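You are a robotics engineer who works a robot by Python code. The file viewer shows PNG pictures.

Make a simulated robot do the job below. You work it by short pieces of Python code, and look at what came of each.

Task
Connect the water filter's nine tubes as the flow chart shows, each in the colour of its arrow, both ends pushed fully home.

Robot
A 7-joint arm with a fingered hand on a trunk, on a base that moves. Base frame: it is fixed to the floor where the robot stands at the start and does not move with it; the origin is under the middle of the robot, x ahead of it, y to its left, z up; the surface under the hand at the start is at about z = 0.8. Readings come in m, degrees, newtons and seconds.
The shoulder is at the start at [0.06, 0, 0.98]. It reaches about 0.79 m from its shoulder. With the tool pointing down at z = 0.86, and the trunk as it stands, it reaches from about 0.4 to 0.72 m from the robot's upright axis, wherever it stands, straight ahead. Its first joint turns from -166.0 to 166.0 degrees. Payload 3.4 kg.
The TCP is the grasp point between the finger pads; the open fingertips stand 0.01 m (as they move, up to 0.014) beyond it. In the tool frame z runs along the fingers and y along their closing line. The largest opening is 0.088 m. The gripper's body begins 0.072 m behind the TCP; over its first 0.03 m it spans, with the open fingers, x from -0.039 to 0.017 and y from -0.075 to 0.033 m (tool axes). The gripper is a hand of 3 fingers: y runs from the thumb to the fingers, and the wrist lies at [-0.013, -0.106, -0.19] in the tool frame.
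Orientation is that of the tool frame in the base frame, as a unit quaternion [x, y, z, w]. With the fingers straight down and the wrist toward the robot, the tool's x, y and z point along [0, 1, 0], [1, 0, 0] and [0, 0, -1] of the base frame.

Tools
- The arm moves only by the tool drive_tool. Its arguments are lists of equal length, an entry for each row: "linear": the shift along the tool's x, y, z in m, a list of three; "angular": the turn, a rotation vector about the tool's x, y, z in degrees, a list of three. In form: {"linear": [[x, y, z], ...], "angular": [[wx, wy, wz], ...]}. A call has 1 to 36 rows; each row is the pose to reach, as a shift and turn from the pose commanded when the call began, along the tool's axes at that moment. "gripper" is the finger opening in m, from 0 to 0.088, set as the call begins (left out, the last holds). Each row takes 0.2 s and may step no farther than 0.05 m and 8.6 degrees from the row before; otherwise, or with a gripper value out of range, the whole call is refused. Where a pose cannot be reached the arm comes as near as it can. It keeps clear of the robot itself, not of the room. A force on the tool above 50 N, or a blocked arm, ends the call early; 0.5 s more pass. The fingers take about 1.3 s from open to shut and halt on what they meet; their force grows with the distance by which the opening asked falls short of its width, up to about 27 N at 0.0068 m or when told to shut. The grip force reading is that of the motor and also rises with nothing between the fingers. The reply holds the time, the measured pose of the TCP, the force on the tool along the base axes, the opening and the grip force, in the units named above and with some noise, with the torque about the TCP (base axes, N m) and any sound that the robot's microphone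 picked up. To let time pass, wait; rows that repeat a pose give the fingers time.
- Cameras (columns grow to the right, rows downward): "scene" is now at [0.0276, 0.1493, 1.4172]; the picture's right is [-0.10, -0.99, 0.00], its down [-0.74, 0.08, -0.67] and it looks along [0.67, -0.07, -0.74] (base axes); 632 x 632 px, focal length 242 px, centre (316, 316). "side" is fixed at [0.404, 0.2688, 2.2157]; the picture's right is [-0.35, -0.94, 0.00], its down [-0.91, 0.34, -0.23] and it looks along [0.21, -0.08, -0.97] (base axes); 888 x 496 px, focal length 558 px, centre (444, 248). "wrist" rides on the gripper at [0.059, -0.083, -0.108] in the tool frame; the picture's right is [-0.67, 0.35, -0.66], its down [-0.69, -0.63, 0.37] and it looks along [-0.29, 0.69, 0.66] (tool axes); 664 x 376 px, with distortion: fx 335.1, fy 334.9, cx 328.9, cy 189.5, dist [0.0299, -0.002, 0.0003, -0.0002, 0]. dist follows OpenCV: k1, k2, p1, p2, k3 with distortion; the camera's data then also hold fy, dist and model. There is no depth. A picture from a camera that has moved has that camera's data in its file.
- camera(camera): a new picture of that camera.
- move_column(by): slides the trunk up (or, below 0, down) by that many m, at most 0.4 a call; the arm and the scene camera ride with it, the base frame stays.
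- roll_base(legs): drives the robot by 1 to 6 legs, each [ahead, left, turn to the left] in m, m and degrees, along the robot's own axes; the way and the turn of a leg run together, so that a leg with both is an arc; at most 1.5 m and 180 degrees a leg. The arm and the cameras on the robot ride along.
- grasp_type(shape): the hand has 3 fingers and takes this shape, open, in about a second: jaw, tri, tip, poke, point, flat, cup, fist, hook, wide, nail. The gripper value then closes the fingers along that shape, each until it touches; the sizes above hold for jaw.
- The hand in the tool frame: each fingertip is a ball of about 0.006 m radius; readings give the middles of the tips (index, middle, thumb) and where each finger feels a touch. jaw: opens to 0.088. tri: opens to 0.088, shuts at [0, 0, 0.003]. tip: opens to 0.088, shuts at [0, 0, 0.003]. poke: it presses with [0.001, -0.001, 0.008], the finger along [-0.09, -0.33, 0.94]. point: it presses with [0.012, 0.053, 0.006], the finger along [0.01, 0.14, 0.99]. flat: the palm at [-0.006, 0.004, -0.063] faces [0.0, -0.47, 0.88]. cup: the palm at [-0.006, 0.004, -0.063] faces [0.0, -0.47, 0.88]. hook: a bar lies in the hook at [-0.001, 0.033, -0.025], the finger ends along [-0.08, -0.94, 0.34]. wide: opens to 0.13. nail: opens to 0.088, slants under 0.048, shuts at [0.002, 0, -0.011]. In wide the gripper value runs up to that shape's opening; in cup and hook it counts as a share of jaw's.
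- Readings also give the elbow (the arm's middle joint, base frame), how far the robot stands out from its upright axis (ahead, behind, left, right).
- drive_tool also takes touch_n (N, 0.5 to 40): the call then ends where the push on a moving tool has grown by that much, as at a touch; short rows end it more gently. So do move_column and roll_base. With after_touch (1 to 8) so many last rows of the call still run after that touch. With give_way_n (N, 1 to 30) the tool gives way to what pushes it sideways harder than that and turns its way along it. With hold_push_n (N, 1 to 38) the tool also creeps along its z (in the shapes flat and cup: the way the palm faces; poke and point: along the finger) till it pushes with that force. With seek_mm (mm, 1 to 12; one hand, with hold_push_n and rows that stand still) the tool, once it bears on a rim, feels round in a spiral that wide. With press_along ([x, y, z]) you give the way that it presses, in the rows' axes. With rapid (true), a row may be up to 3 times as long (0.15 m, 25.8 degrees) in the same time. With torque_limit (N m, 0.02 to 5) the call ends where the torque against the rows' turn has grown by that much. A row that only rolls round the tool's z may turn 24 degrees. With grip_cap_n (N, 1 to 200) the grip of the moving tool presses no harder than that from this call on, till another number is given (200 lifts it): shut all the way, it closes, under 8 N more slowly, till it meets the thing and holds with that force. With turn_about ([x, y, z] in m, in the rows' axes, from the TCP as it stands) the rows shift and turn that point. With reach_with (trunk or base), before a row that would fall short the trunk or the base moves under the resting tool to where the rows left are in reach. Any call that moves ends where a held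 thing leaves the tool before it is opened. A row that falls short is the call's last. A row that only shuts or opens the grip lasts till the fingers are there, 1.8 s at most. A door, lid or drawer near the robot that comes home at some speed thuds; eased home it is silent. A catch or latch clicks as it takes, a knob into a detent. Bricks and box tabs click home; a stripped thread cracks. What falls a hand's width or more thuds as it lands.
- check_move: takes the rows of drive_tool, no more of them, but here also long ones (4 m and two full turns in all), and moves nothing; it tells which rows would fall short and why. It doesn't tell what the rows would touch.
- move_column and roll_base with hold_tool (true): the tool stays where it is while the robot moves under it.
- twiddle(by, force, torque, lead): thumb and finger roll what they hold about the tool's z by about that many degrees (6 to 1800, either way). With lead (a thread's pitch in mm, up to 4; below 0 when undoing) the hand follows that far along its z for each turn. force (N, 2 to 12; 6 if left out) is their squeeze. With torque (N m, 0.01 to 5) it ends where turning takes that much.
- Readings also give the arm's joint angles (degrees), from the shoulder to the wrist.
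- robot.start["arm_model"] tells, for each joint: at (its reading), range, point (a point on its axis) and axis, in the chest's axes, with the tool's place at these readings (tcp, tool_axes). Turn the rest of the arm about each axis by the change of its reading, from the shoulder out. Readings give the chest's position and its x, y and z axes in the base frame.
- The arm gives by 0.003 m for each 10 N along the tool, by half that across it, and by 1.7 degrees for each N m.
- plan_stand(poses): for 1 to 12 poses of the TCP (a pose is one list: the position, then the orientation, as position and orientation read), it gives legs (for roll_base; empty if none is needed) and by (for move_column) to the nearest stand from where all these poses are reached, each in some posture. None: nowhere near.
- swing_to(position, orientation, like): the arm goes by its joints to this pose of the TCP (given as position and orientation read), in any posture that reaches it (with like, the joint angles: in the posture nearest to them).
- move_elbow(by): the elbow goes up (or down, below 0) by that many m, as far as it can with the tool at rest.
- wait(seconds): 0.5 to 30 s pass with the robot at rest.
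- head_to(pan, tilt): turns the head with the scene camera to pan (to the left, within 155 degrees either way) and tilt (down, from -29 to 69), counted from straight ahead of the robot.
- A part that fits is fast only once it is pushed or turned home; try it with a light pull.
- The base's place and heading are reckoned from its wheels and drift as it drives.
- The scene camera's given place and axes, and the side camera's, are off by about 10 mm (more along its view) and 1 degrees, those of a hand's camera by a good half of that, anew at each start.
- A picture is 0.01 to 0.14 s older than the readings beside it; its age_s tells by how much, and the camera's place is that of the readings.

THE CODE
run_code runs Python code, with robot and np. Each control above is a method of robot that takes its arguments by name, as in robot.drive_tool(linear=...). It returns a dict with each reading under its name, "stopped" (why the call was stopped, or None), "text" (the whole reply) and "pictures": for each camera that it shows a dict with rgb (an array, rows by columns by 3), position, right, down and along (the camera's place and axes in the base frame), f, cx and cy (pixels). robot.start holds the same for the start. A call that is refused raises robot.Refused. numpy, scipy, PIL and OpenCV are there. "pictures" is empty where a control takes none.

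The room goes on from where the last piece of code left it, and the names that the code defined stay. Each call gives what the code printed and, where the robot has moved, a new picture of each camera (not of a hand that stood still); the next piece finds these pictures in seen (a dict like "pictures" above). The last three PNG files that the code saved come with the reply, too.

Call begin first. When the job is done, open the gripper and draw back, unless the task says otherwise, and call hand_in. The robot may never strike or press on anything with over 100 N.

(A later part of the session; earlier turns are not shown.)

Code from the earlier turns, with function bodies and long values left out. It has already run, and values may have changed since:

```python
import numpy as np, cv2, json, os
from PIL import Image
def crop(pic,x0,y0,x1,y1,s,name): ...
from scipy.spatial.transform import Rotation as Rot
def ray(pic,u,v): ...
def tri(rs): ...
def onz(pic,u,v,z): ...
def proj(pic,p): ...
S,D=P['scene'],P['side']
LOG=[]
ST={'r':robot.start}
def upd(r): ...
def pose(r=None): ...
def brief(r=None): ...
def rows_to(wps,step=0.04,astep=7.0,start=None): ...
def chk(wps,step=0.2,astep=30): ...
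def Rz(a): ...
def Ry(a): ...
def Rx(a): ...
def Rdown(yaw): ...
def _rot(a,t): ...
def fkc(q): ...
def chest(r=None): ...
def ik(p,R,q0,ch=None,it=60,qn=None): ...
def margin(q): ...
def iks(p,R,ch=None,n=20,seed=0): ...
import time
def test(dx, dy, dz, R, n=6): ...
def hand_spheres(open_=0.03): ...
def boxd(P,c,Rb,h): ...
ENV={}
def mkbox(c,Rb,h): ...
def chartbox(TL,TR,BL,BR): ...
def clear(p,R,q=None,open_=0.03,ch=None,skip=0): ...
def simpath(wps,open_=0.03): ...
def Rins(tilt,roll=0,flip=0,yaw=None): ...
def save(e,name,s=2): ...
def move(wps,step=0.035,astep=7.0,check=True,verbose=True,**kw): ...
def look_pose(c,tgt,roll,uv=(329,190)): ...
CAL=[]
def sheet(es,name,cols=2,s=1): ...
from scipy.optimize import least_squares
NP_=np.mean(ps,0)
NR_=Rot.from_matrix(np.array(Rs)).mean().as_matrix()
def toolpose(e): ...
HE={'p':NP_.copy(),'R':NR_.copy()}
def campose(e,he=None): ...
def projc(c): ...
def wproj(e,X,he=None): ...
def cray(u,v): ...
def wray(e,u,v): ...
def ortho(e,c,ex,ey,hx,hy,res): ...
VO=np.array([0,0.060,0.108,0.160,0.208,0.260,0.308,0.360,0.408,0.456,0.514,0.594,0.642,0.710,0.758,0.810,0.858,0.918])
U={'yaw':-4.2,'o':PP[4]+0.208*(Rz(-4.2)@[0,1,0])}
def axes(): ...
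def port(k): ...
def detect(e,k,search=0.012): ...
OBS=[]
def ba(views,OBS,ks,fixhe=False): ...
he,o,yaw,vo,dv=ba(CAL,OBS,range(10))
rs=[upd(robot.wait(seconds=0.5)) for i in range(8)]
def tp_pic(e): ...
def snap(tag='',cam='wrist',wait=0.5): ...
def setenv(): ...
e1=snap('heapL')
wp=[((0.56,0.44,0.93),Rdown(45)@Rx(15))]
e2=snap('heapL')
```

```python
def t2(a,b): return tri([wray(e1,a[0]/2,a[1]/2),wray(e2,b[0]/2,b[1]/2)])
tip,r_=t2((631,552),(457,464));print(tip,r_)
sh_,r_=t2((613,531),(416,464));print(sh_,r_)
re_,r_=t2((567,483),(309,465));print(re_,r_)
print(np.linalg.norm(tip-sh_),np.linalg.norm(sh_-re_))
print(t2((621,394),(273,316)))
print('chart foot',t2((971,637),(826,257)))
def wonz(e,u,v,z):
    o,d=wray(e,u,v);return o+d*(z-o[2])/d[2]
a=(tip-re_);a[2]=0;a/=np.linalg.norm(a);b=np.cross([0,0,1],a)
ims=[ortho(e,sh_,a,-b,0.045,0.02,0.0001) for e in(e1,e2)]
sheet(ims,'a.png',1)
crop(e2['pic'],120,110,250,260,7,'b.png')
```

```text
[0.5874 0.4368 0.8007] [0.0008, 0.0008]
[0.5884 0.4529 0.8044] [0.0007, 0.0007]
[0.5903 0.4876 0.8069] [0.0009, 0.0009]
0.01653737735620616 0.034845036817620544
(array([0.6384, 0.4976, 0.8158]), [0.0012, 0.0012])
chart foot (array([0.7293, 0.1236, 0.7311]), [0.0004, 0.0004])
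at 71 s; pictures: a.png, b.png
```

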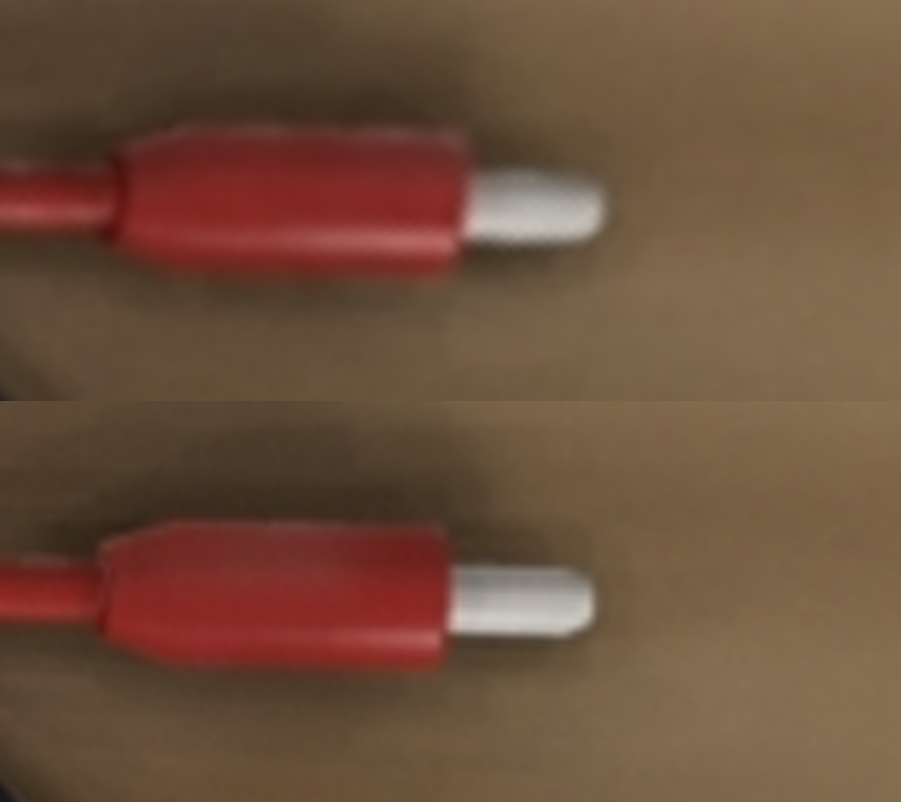

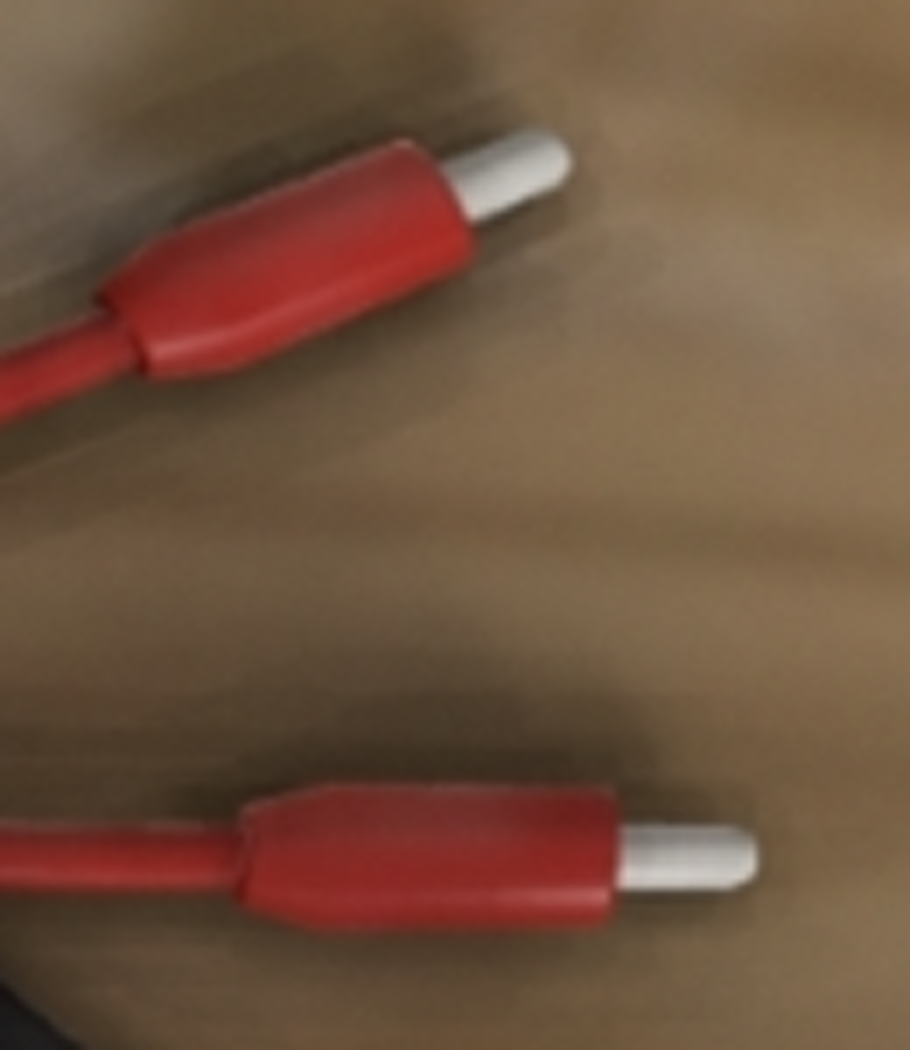

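```python
from scipy.optimize import minimize
def sig(x): return 1/(1+np.exp(-np.clip(x,-30,30)))
def cmaps(rgb,col):
    f=rgb.astype('f4')+1;R,G,B=f[...,0],f[...,1],f[...,2];mx=f.max(2)
    if col=='r': body=sig(((R-np.maximum(G,B))/R-0.47)/0.04)*sig((R-35)/5)
    elif col=='b': body=sig(((B-R)/B-0.22)/0.06)*sig(((B-G)/B-0.17)/0.04)
    else: body=sig((62-mx)/5)*sig((B/R-0.68)/0.04)
    white=sig((B/R-0.74)/0.04)*sig((R/B-0.75)/0.04)*sig((f.min(2)-68)/6)
    return body,white
PL={'rb':0.007,'lb':0.027,'lt':0.034,'rt':0.0045,'rs':0.0032,'ls':0.015}
th=np.linspace(0,2*np.pi,24,endpoint=False)
def plug_polys(S,a):
    b=np.cross(a,[0.1,0.2,1.]);b/=np.linalg.norm(b);c=np.cross(a,b);C=np.cos(th)[:,None]*b+np.sin(th)[:,None]*c
    body=np.r_[S+C*PL['rb'],S-a*PL['lb']+C*PL['rb'],S-a*PL['lt']+C*PL['rt']]
    r=PL['rs'];tip=[S+C*r]+[S+a*(PL['ls']-r+r*np.sin(t))+C*r*np.cos(t) for t in(0,0.5,0.9,1.25,1.55)]
    tube=np.r_[S-a*PL['lt']+C*0.003,S-a*(PL['lt']+0.008)+C*0.003]
    return body,np.vstack(tip),tube
def hull(uv): return cv2.convexHull(uv.astype('f4'))[:,0].astype(float)
def sdf(H,X):
    E=np.roll(H,-1,0)-H;L=np.linalg.norm(E,axis=1);k=L>1e-6;E=E[k]/L[k,None];H=H[k]
    n=np.c_[E[:,1],-E[:,0]]
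    if ((H.mean(0)-H)*n).sum()>0: n=-n
    return (X@n.T-(H*n).sum(1)).max(1)
def render(o,Rc,S,a,X,soft):
    bd,tp,tb=[hull(projc((Q-o)@Rc)) for Q in plug_polys(S,a)]
    mb=np.maximum(sig(-sdf(bd,X)/soft),sig(-sdf(tb,X)/soft));mt=sig(-sdf(tp,X)/soft)
    if (o-S)@a>0: mb=mb*(1-mt)
    else: mt=mt*(1-mb)
    return mb,mt
def dirv(yaw,pitch): y,p=np.radians([yaw,pitch]);return np.array([np.cos(y)*np.cos(p),np.sin(y)*np.cos(p),np.sin(p)])
def fitplug(views,col,x0,prior,sd,smin=-0.04,wb=1.0):
    # views: (rgb,o,Rc[,mask]); x=(S(3),yaw,pitch)
    x=np.array(x0,float);sc=np.array([1e-3]*3+[2,2.]);maps=[cmaps(v[0],col) for v in views]
    for soft,pad in((2.0,9),(1.0,5),(0.5,3.5)):
        D=[]
        for v,(mb,mw) in zip(views,maps):
            o,Rc=v[1],v[2];S,a=x[:3],dirv(*x[3:]);bd,tp,tb=plug_polys(S,a)
            uv=projc((np.r_[bd,tp]-o)@Rc);x1,y1=np.maximum(uv.min(0)-pad-2,0).astype(int);x2,y2=np.minimum(uv.max(0)+pad+2,[664,376]).astype(int)
            if x2<=x1 or y2<=y1: continue
            gx,gy=np.meshgrid(np.arange(x1,x2),np.arange(y1,y2));gx,gy=gx.ravel(),gy.ravel();X=np.c_[gx,gy]+0.5
            db=sdf(hull(projc((bd-o)@Rc)),X);dt=sdf(hull(projc((tp-o)@Rc)),X)
            k=np.minimum(db,dt)<pad
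            if len(v)>3: k&=v[3][gy,gx]
            if soft>0.6: mb,mw=cv2.GaussianBlur(mb,(0,0),soft*1.4),cv2.GaussianBlur(mw,(0,0),soft*1.4)
            D.append((o,Rc,X[k],mb[gy[k],gx[k]],mw[gy[k],gx[k]],dt[k]<pad))
        def f(y):
            xx=y*sc;S,a=xx[:3],dirv(*xx[3:]);r=[]
            for o,Rc,X,mb,mw,kt in D:
                b,t=render(o,Rc,S,a,X,soft);r+=[wb*(b-mb),(t-mw)[kt]]
            return np.r_[np.concatenate(r),(xx-prior)/sd]
        s=least_squares(f,x/sc,diff_step=None,jac=lambda y:np.array([(f(y+d)-f(y-d))/0.04 for d in np.eye(5)*0.02]).T,max_nfev=12)
        x=s.x*sc
    return x,float(np.sqrt(np.mean(s.fun[:-5]**2)))
def overlay(rgb,o,Rc,x,size=420,marks=()):
    S,a=x[:3],dirv(*x[3:]);polys=[hull(projc((Q-o)@Rc)) for Q in plug_polys(S,a)[:2]]
    c=projc((S-a*0.008-o)@Rc);h=0.045*335/max(0.05,((S-o)@Rc)[2]);s=size/(2*h)
    M=np.array([[s,0,size/2-s*(c[0]-0.5)-0.5],[0,s,size/2-s*(c[1]-0.5)-0.5]])
    im=cv2.warpAffine(rgb,M,(size,size),flags=cv2.INTER_CUBIC)
    T=lambda H:(((H-c)*s+size/2-0.5)*16).astype(np.int32)
    for H in polys: cv2.polylines(im,[T(H)],True,(0,255,0),1,cv2.LINE_AA,4)
    for m in marks: cv2.circle(im,tuple(int(t) for t in T(projc((np.array(m)-o)@Rc))),48,(255,255,0),1,cv2.LINE_AA,4)
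    return im
ZT=0.7995
def fit_table(es,col,S,yaw,zs=0.002,name='fit.png',ps=3):
    vs=[(e['pic']['rgb'],*campose(e)) for e in es];z0=ZT+0.007
    x0=np.r_[S[0],S[1],z0 if len(S)<3 else S[2],yaw,0]
    x,rms=fitplug(vs,col,x0,np.r_[x0[:2],z0,yaw,0],np.array([0.05,0.05,zs,90,ps]))
    if name: sheet([overlay(*v,x) for v in vs],name,len(vs))
    print('plug',x,'rms',round(rms,3));return x
t=time.time();x=fit_table([e1,e2],'r',(0.587,0.455),-90,zs=0.02,ps=20);print(time.time()-t)
x=fit_table([e2],'r',(0.587,0.455),-90,name='fit2.png')
```

```text
plug [  0.5884   0.4534   0.803  -95.1575   5.5304] rms 0.119
1.6261475086212158
plug [  0.5883   0.4546   0.8067 -94.7397   3.0675] rms 0.086
at 71 s; pictures: fit.png, fit2.png
```

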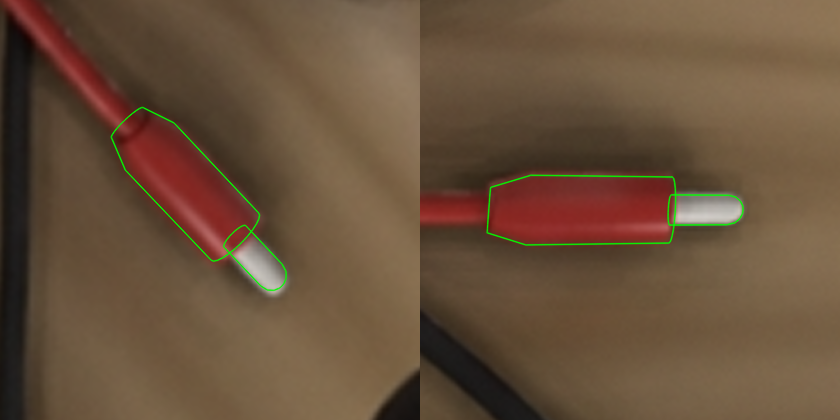

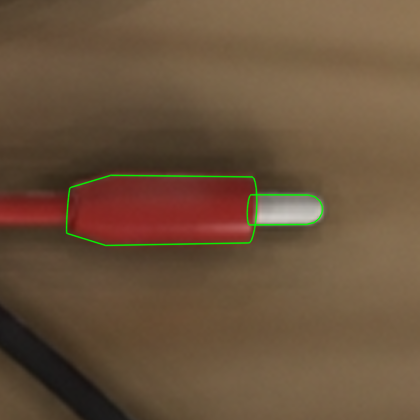

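```python
def view_pose(S,yaw,h=0.09):
    R=Rdown(yaw);return np.array([S[0],S[1],ZT+0.007])-R@np.array([0.045,0.035*h/0.09,h]),R
def topview(e,c,h=0.15,res=0.0004,name='top.png',z=None,grid=0.05,ret=False):
    c=np.array([c[0],c[1],ZT+0.005 if z is None else z])
    if e.get('cam','wrist')=='wrist': im=ortho(e,c,np.array([0,-1.,0]),np.array([-1.,0,0]),h,h,res)
    else:
        g=np.arange(-h,h+res/2,res);X=c+g[None,:,None]*np.array([0,-1.,0])+g[:,None,None]*np.array([-1.,0,0])
        uv=proj(e['pic'],X.reshape(-1,3)).reshape(len(g),len(g),2);im=cv2.remap(e['pic']['rgb'],(uv[...,0]-0.5).astype('f4'),(uv[...,1]-0.5).astype('f4'),cv2.INTER_CUBIC)
    im=im.copy();n=im.shape[0]
    for x in np.arange(np.ceil((c[0]-h)/grid),(c[0]+h)/grid)*grid:
        v=int((c[0]+h-x)/res);cv2.putText(im,'%.2f'%x,(2,v+4),0,0.45,(255,255,0),1)
        for y in np.arange(np.ceil((c[1]-h)/grid),(c[1]+h)/grid)*grid:
            u=int((c[1]+h-y)/res);cv2.drawMarker(im,(u,v),(0,255,0),0,6,1)
    for y in np.arange(np.ceil((c[1]-h)/grid),(c[1]+h)/grid)*grid:
        cv2.putText(im,'%.2f'%y,(int((c[1]+h-y)/res)-16,14),0,0.45,(255,255,0),1)
    if ret: return im
    Image.fromarray(im).save(name)
print(onz(D,250,428,0.806),onz(D,259,433,0.806))
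wp=[view_pose((0.47,0.73),130,0.11)]
print(simpath(wp,0.03));move(wp,gripper=0.034)
e=snap('B');topview(e,(0.48,0.72),0.13,0.0003)
```

```text
[0.4569 0.7487 0.806 ] [0.4383 0.7315 0.806 ]
({'table': 0.1115, 'unit': 0.1229, 'chart': 0.1607}, 0.0, array([-13.,  16.,  38., 128., -82.,  12.,  80.]), 17.2)
t 75.2 p [0.4636 0.6646 0.9132] x [-0.647  0.763  0.   ] z [ 0.  0. -1.] F [0.0, -0.5, -0.1] w 0.0314 gf 0.1 q [-12.1, 16.1, 38.6, 128.9, -86.4, 11.3, 84.6] stop None
at 76 s; pictures: scene, wrist, side, top.png
```

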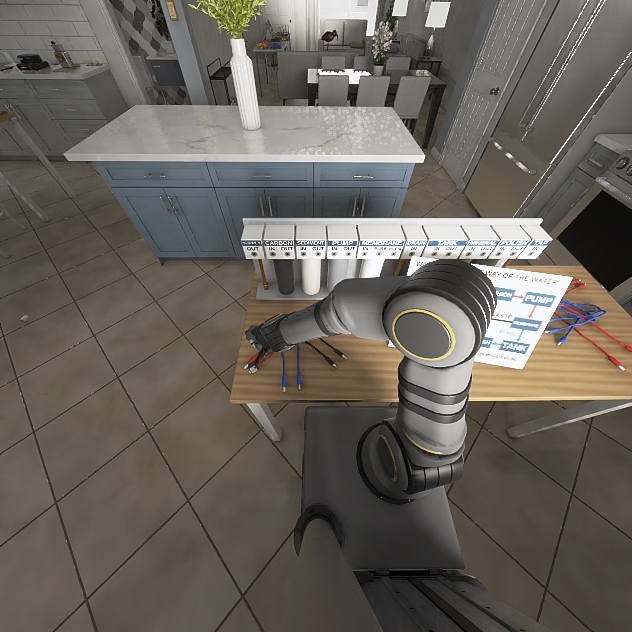

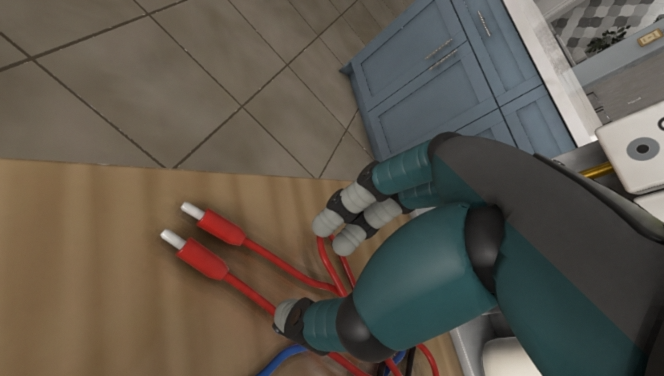

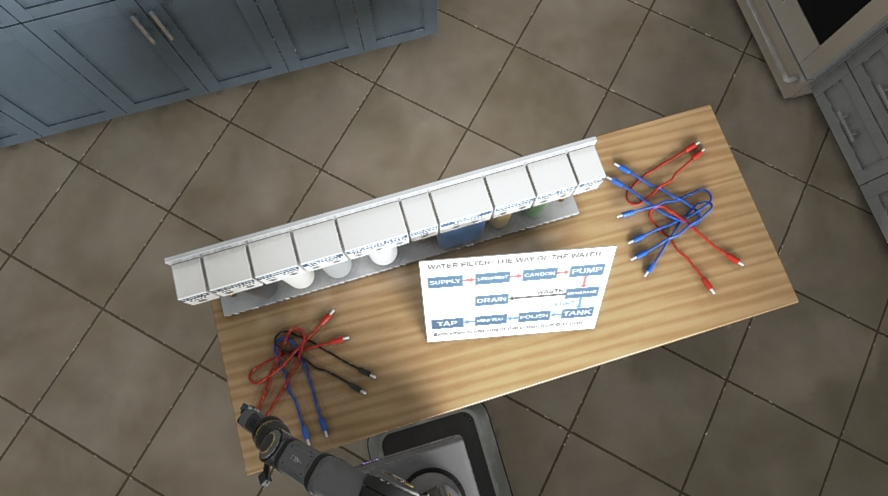

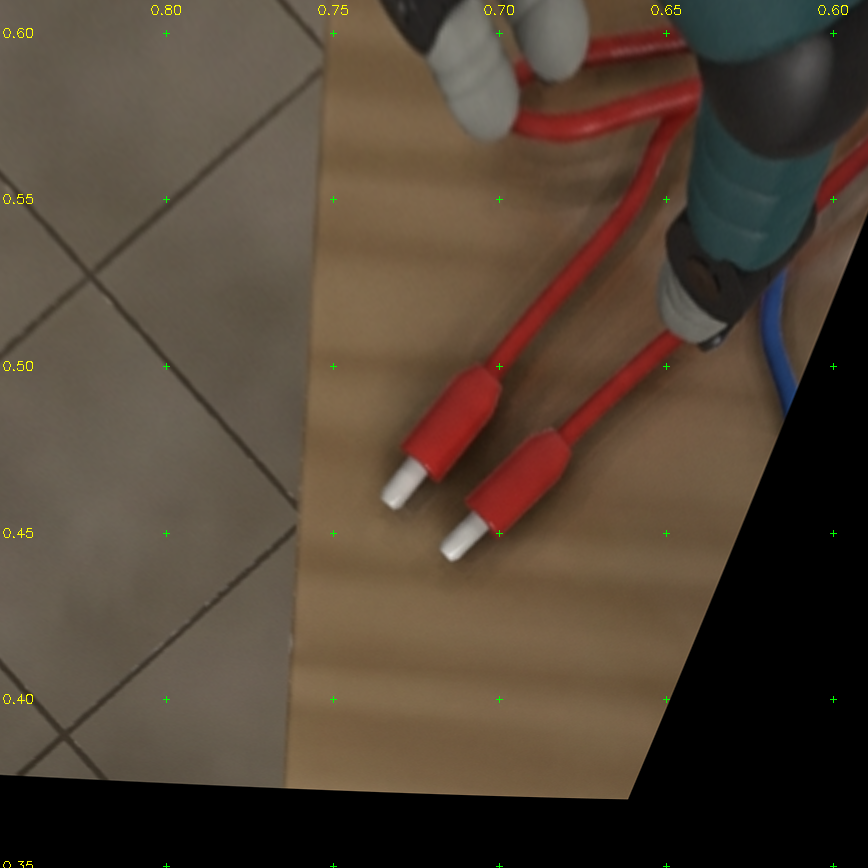

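```python
x=fit_table([e],'r',(0.455,0.704),134)
TILT=7
def grasp_pose(x,back=0.0155,tilt=None,flip=False,side=0.0):
    tilt=TILT if tilt is None else tilt
    a=dirv(x[3],0);R=Rz(x[3])@Ry(-tilt)@Rdown(180 if flip else 0)
    c=x[:3]-dirv(x[3],x[4])*back
    p=c-R[:,2]*0.003+R[:,1]*side
    return p,R
p,R=grasp_pose(x,side=-0.002)
wp=[(p+[0,0,0.03],R)];print(simpath(wp));move(wp,gripper=0.024)
e=snap('B2');x=fit_table([e],'r',x[:3],x[3],name='fit2.png')
print(ST['r']['fingertips'])
```

```text
plug [  0.4525   0.7051   0.8082 134.3904   0.2792] rms 0.098
({'table': 0.035, 'unit': 0.2304, 'chart': 0.315}, 0.0001, array([  -5.,   39.,   45.,  124., -131.,   17.,  116.]), 19.0)
t 76.8 p [0.4624 0.6929 0.8394] x [-0.691  0.713  0.117] z [-0.081  0.084 -0.993] F [-0.2, -0.3, 0.0] w 0.0241 gf 0.1 q [-5.1, 40.0, 45.1, 123.4, -130.4, 17.2, 115.2] stop None
plug [  0.4515   0.7061   0.8063 145.1864  16.4605] rms 0.359
[[0.0054, 0.0178, 0.0031], [-0.0088, 0.0179, 0.003], [-0.0002, -0.0181, 0.0019]]
at 77 s; pictures: scene, wrist, side, fit.png, fit2.png
```

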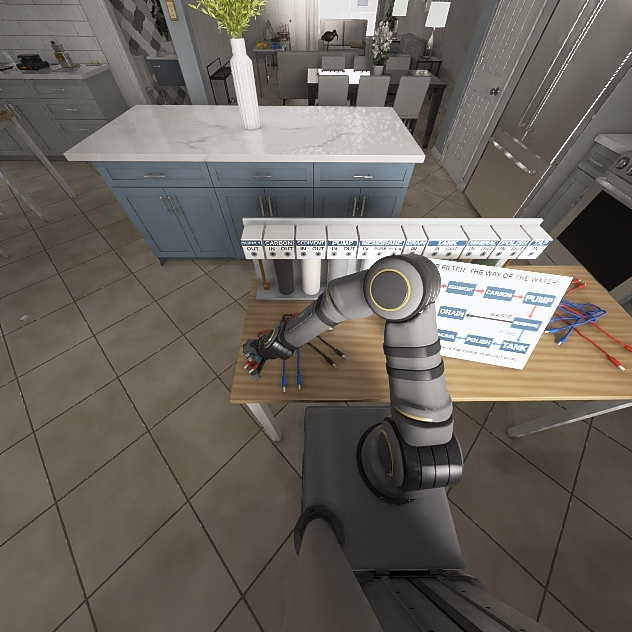

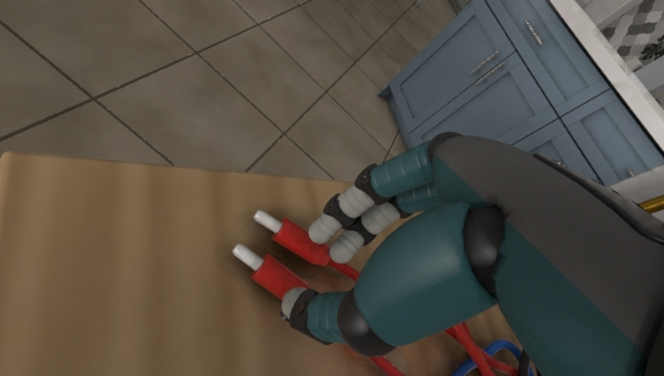

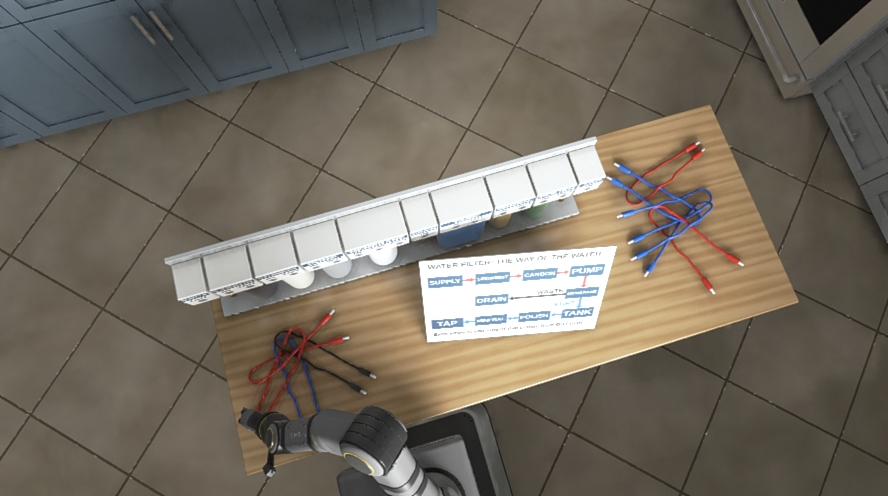

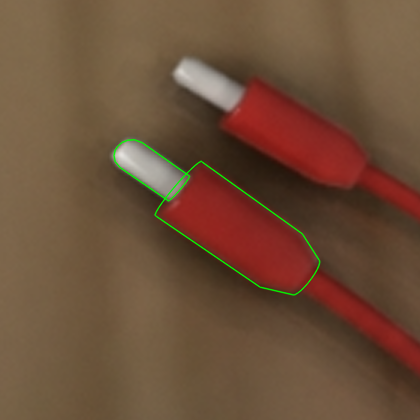

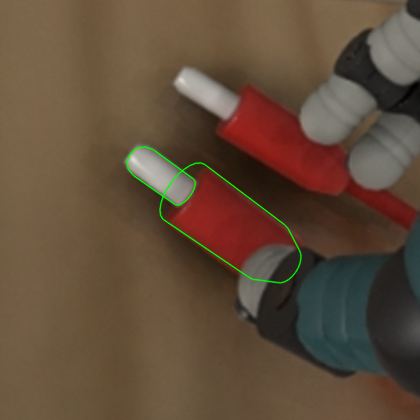

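```python
x=np.array([0.4525,0.7051,0.807,134.4,0]);p,R=grasp_pose(x,side=-0.002)
move((p+[0,0,0.012],R))
r=move((p+[0,0,-0.006],R),step=0.002,touch_n=2.5);print(r['text'])
```

```text
t 78.1 p [0.4642 0.693  0.8242] x [-0.693  0.71   0.124] z [-0.082  0.093 -0.992] F [0.2, 0.4, -0.4] w 0.0251 gf 0.0 q [-3.5, 45.3, 46.2, 122.6, -135.1, 20.3, 116.1] stop None
t 79.8 p [0.4633 0.6922 0.8165] x [-0.691  0.712  0.123] z [-0.079  0.094 -0.992] F [0.0, 0.1, -0.2] w 0.025 gf 0.0 q [-3.0, 47.4, 46.8, 122.6, -136.9, 22.1, 116.4] stop stopped in row 6: the force on the tool changed by as much as was asked; the commanded pose now lies on the row's line, as far along as the tool got
time: 79.8
position: [0.4633, 0.6922, 0.8165]
orientation: [0.389, 0.919, 0.028, -0.055]
wrist_force: [0.0, 0.1, -0.2]
ft_torque: [-0.04, 0.01, 0.0]
width: 0.025
finger_force: 0.0
shape: jaw
fingertips: [[0.0054, 0.0178, 0.0031], [-0.0087, 0.0194, 0.0037], [-0.0002, -0.0181, 0.0019]]
joint angles: [-3.0, 47.4, 46.8, 122.6, -136.9, 22.1, 116.4]
elbow: [0.3817, 0.3877, 1.2398]
joints allow a turn about the tool's z of: [180.0, -340.0]
trunk travel left (down, up): [-0.553, 0.037]
robot x, y, heading: [0.1139, 0.3691, -4.2]
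stands out: [0.376, 0.262, 0.383, 0.253]
chest position: [0.1111, 0.3717, 1.0782]
chest axes: [[0.9977, -0.0682, 0.0003], [0.0682, 0.9977, -0.0009], [-0.0002, 0.0009, 1.0]]
head pan, tilt: [0.0, 55.1]
stopped in row 6: the force on the tool changed by as much as was asked; the commanded pose now lies on the row's line, as far along as the tool got
at 80 s; pictures: scene, wrist, side
```

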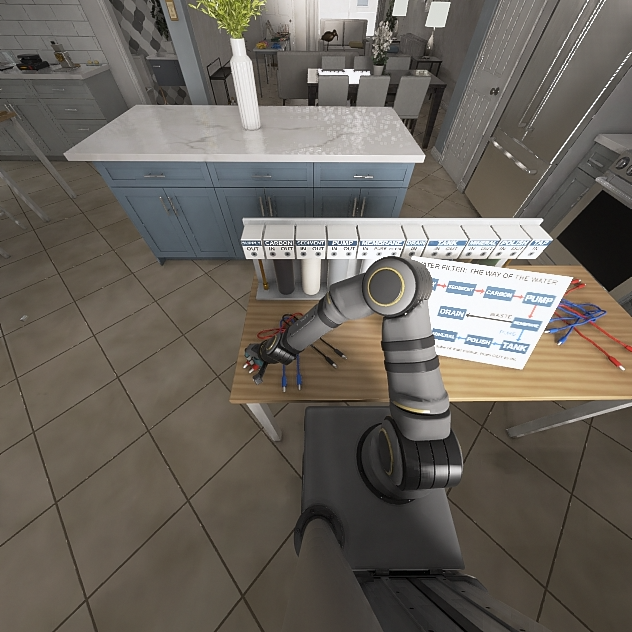

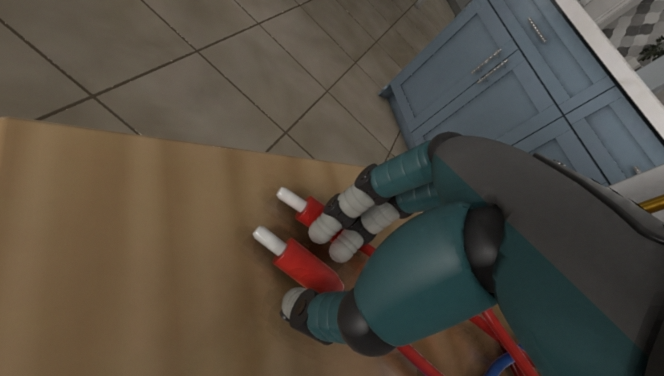

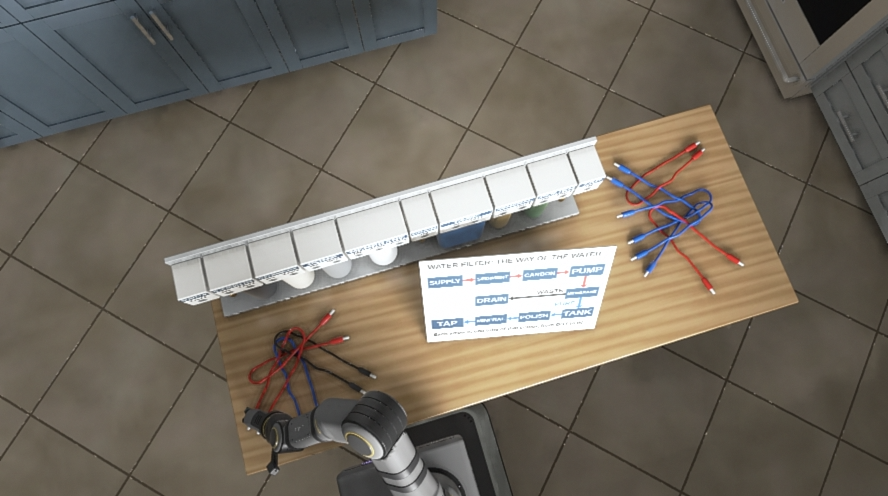

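```python
r=move((p+[0,0,-0.006],R),step=0.002,touch_n=3);print(r['fingertips'],[k for k in r if 'touch' in k or 'feel' in k])
r=upd(robot.wait(seconds=0.5));print(r['text'])
```

```text
t 81.1 p [0.4622 0.6926 0.8173] x [-0.694  0.709  0.125] z [-0.085  0.092 -0.992] F [0.7, -1.2, 0.7] w 0.0251 gf 0.1 q [-3.0, 47.7, 46.7, 122.4, -136.6, 21.8, 116.1] stop stopped in row 3: the force on the tool changed by as much as was asked; the commanded pose now lies on the row's line, as far along as the tool got
[[0.0054, 0.0178, 0.0031], [-0.0087, 0.0178, 0.003], [-0.0002, -0.0181, 0.0019]] ['touch']
time: 81.6
position: [0.4622, 0.6926, 0.8173]
orientation: [0.387, 0.92, 0.026, -0.058]
wrist_force: [-0.2, -0.4, 0.7]
mean force: [-0.16, 0.05, -0.02]
ft_torque: [-0.03, 0.02, 0.0]
width: 0.0251
finger_force: 0.1
shape: jaw
fingertips: [[0.0054, 0.0178, 0.0031], [-0.0087, 0.0178, 0.003], [-0.0002, -0.0181, 0.0019]]
touch: [-, [-0.0098, 0.0308, 0.0015], -]
joint angles: [-3.0, 47.7, 46.6, 122.3, -136.5, 21.7, 116.0]
elbow: [0.3799, 0.387, 1.2368]
trunk travel left (down, up): [-0.553, 0.037]
robot x, y, heading: [0.1139, 0.3691, -4.2]
stands out: [0.376, 0.262, 0.383, 0.253]
chest position: [0.111, 0.3717, 1.0782]
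chest axes: [[0.9977, -0.0682, 0.0003], [0.0682, 0.9977, -0.0009], [-0.0002, 0.0009, 1.0]]
head pan, tilt: [0.0, 55.1]
at 82 s; pictures: scene, wrist, side
```

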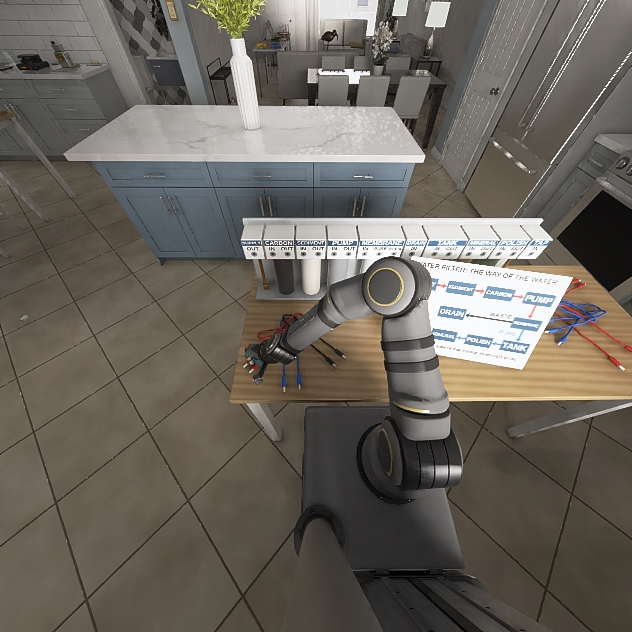

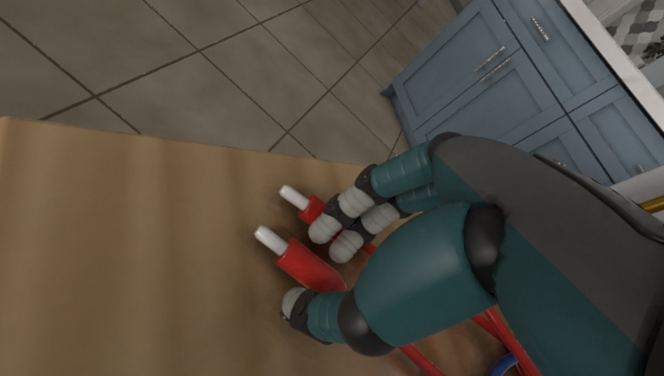

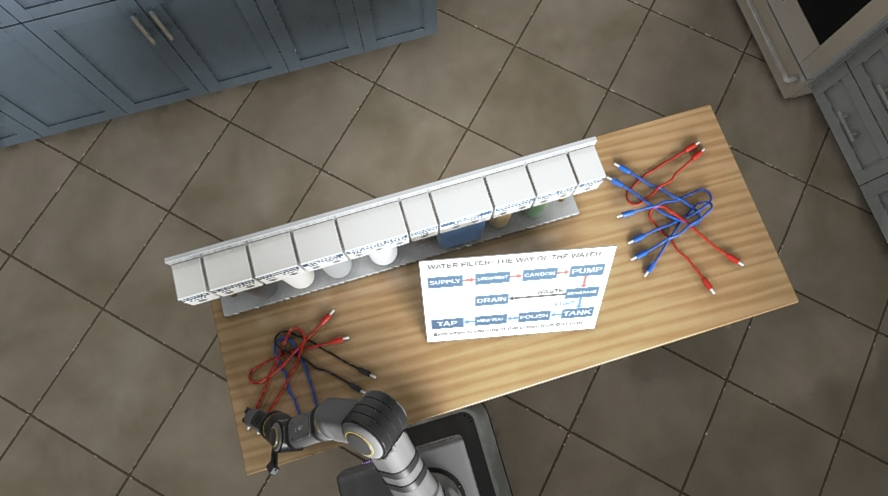

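```python
p1,R1=pose()
move([(p1-R1[:,1]*0.010,R),(p1-R1[:,1]*0.026-[0,0,0.003],R)],step=0.004,touch_n=4)
move((pose()[0]+R1[:,1]*0.004,R))
move(view_pose((0.44,0.695),134,0.08))
e=snap('B3');topview(e,(0.46,0.70),0.08,0.0003)
```

```text
t 83.7 p [0.445  0.6753 0.8134] x [-0.693  0.711  0.119] z [-0.087  0.082 -0.993] F [0.9, -0.5, 0.4] w 0.0251 gf 0.0 q [1.1, 47.5, 49.4, 128.0, -140.1, 25.0, 118.2] stop None
t 84.4 p [0.4476 0.6786 0.8121] x [-0.699  0.705  0.119] z [-0.087  0.082 -0.993] F [0.0, -0.4, -0.3] w 0.0251 gf 0.1 q [0.4, 47.8, 48.8, 126.9, -139.6, 24.2, 117.3] stop None
t 85.5 p [0.4464 0.6413 0.8858] x [-0.691  0.722  0.004] z [ 0.001  0.006 -1.   ] F [0.0, -0.1, 0.2] w 0.0251 gf 0.0 q [2.3, 20.5, 50.1, 135.9, -123.3, 13.4, 113.3] stop None
at 86 s; pictures: scene, wrist, side, top.png
```

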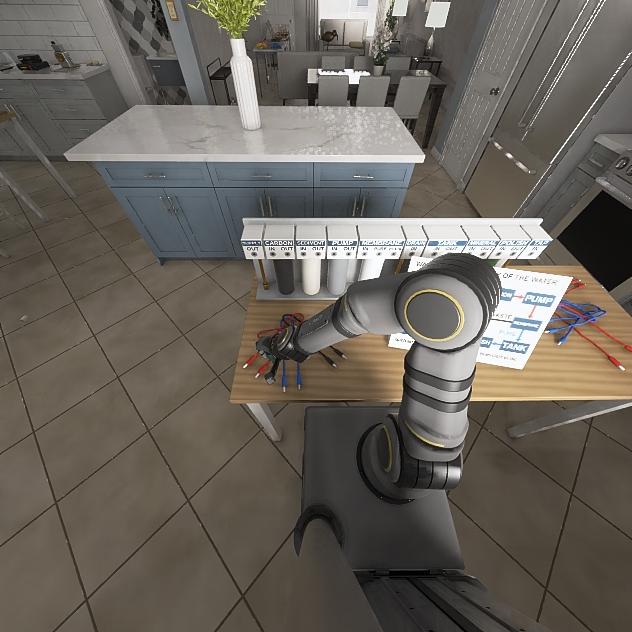

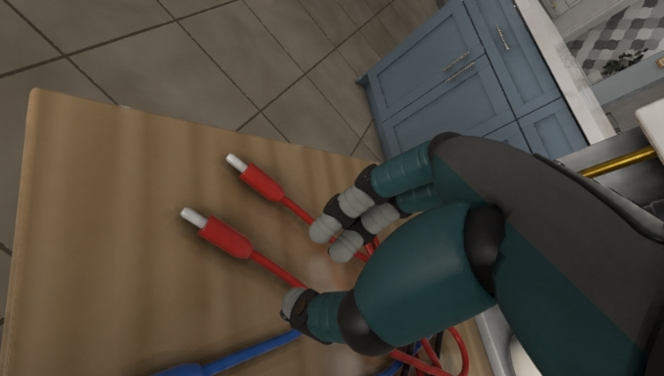

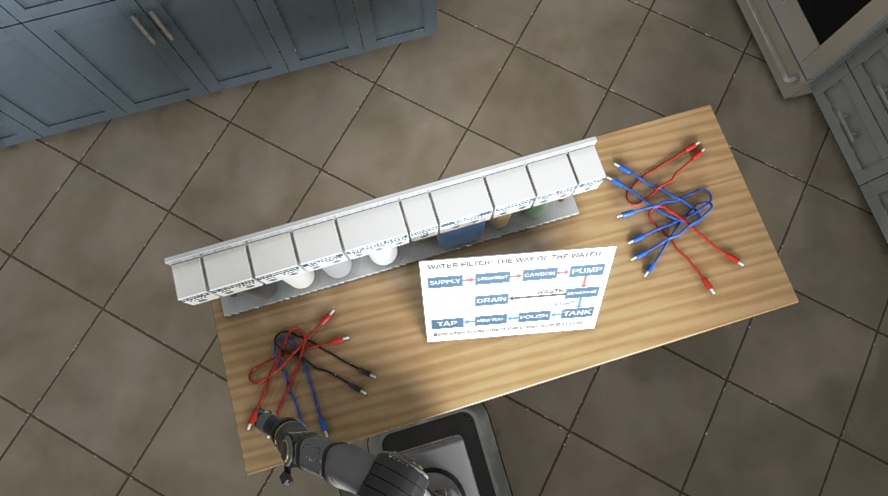

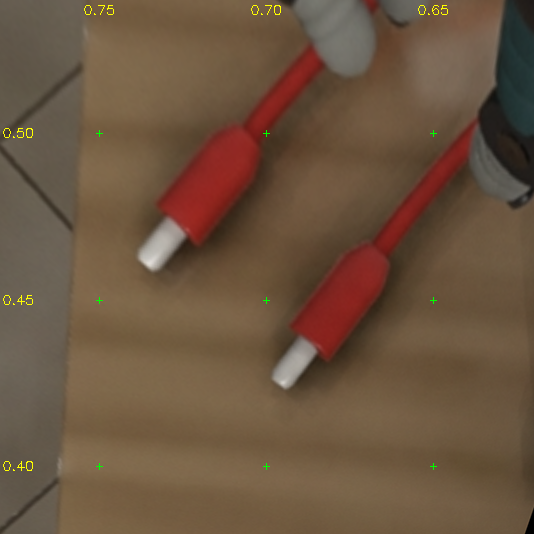

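```python
PL['ls']=0.016
x=fit_table([e],'r',(0.437,0.687),142)
p,R=grasp_pose(x)
move([(p+[0,0,0.03],R)],gripper=0.026);move((p+[0,0,0.008],R))
r=move((p+[0,0,-0.008],R),step=0.002,touch_n=3);print(r['fingertips'],r.get('touch'))
e=snap('atgrasp');save(e,'a.png')
```

```text
plug [  0.4367   0.6871   0.8052 142.7223   0.7026] rms 0.085
t 87.0 p [0.4501 0.6765 0.8373] x [-0.791  0.6    0.12 ] z [-0.1    0.067 -0.993] F [0.3, -0.1, -0.1] w 0.0269 gf 0.0 q [2.0, 41.6, 48.6, 125.9, -135.7, 12.6, 109.0] stop None
t 87.8 p [0.4498 0.679  0.8171] x [-0.791  0.599  0.123] z [-0.093  0.082 -0.992] F [-1.0, 0.0, 0.8] w 0.0269 gf 0.1 q [4.0, 48.9, 50.2, 125.4, -140.8, 17.7, 108.7] stop None
t 89.5 p [0.4503 0.678  0.812 ] x [-0.792  0.598  0.124] z [-0.095  0.08  -0.992] F [-0.2, -0.2, 2.7] w 0.027 gf 0.0 q [3.3, 49.3, 48.7, 125.0, -143.9, 17.2, 111.5] stop stopped in row 6: the force on the tool changed by as much as was asked; the commanded pose now lies on the row's line, as far along as the tool got
[[0.0048, 0.0194, 0.0027], [-0.0088, 0.0197, 0.0029], [0.0004, -0.0188, 0.0019]] [None, [-0.0132, 0.017, 0.0099], None]
at 90 s; pictures: scene, wrist, side, fit.png, a.png
```

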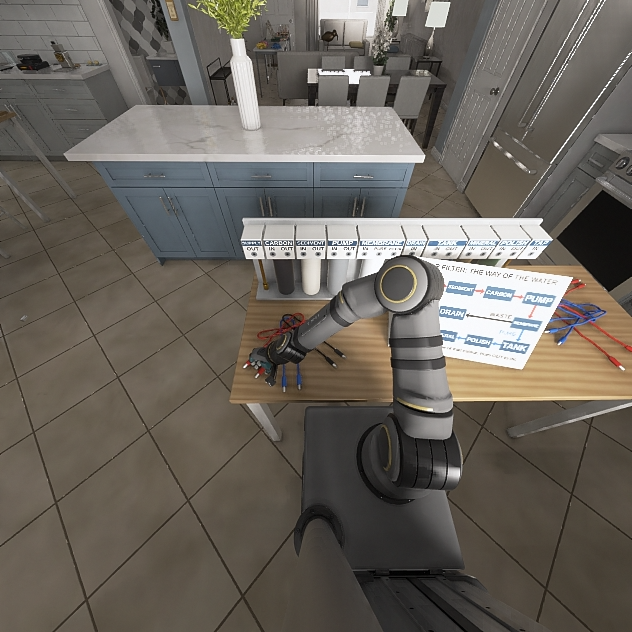

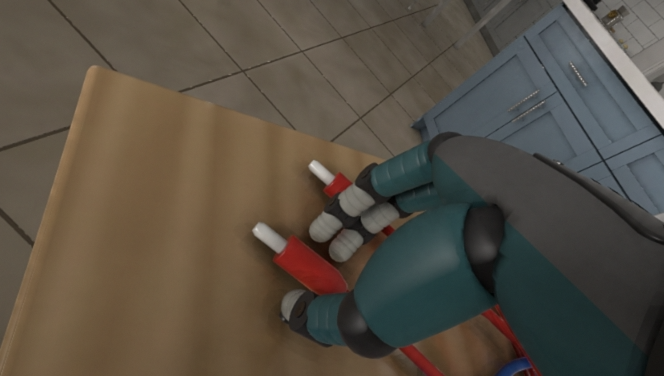

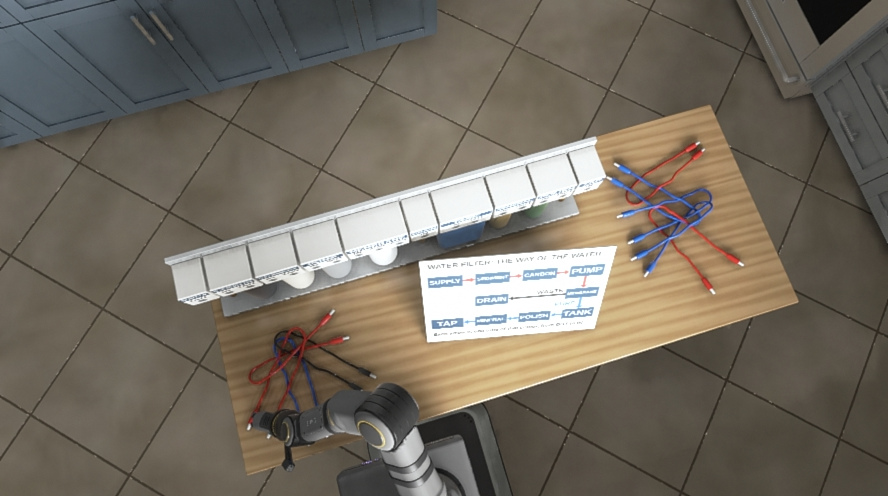

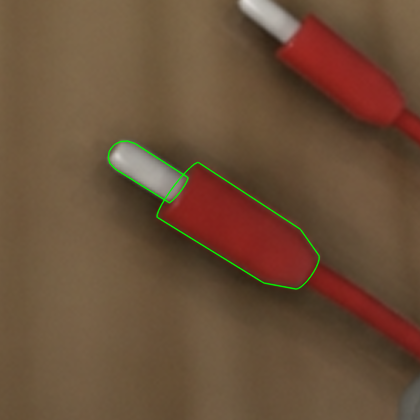

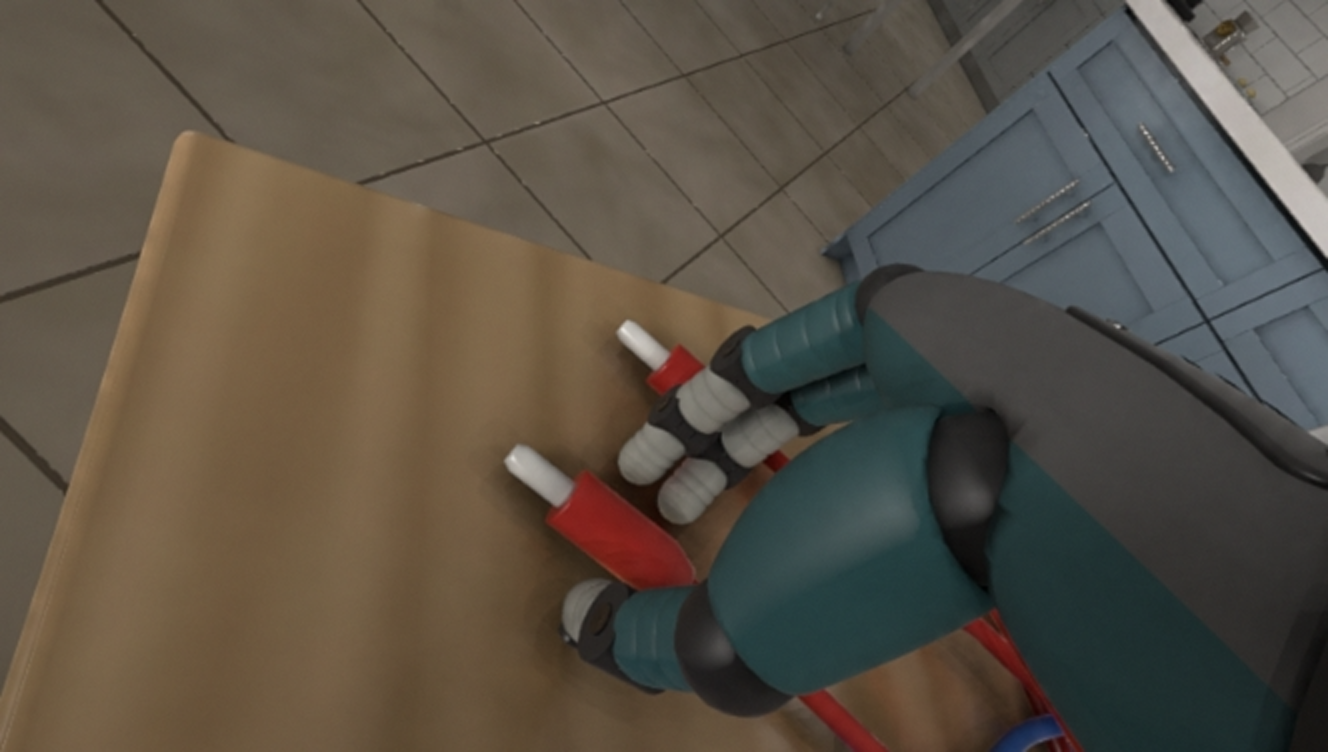

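```python
ZT=0.80
def still(n=1,**kw): return upd(robot.drive_tool(linear=[[0,0,0]]*n,angular=[[0,0,0]]*n,**kw))
def hand(r=None):
    r=r or ST['r'];print('w',r['width'],'gf',r['finger_force'],'tips',r['fingertips'],'touch',r.get('touch'),'stop',r['stopped'],'snd',[ (k,r[k]) for k in r if 'sound' in k or 'heard' in k])
r=still(3,gripper=0.0);hand();brief()
p1,R1=pose()
r=move((p1+[0,0,0.04],None),step=0.008);hand()
e=snap('held');hand();crop(e['pic'],220,170,420,370,5,'a.png')
```

```text
w 0.0062 gf 27.1 tips [[0.0044, 0.0079, 0.0024], [-0.0075, 0.0083, 0.0046], [0.0002, -0.0118, 0.0027]] touch [[0.0039, 0.0054, 0.0041], [-0.0078, 0.005, 0.0043], [-0.0002, -0.0083, 0.004]] stop None snd []
t 91.6 p [0.45   0.6757 0.8112] x [-0.792  0.597  0.128] z [-0.1    0.08  -0.992] F [0.5, -2.1, 3.4] w 0.0062 gf 27.1 q [3.3, 49.0, 48.7, 125.1, -143.6, 17.0, 111.4] stop None
t 93.3 p [0.4511 0.6755 0.8505] x [-0.792  0.597  0.128] z [-0.1    0.08  -0.992] F [0.1, 0.6, -0.9] w 0.0055 gf 27.1 q [3.3, 38.2, 49.5, 127.0, -135.9, 10.4, 110.8] stop None
w 0.0055 gf 27.1 tips [[0.0048, 0.0069, 0.0037], [-0.0069, 0.0087, 0.0042], [0.0002, -0.0118, 0.0027]] touch [[0.0042, 0.0053, 0.0035], [-0.0071, 0.0046, 0.0049], [0.0001, -0.0094, 0.0033]] stop None snd []
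w 0.0055 gf 26.5 tips [[0.0048, 0.0069, 0.0037], [-0.0069, 0.0087, 0.0042], [0.0002, -0.0118, 0.0027]] touch [[0.0048, 0.0054, 0.0035], [-0.0072, 0.0051, 0.0037], [0.0009, -0.0099, 0.0028]] stop None snd []
at 94 s; pictures: scene, wrist, side, a.png
```

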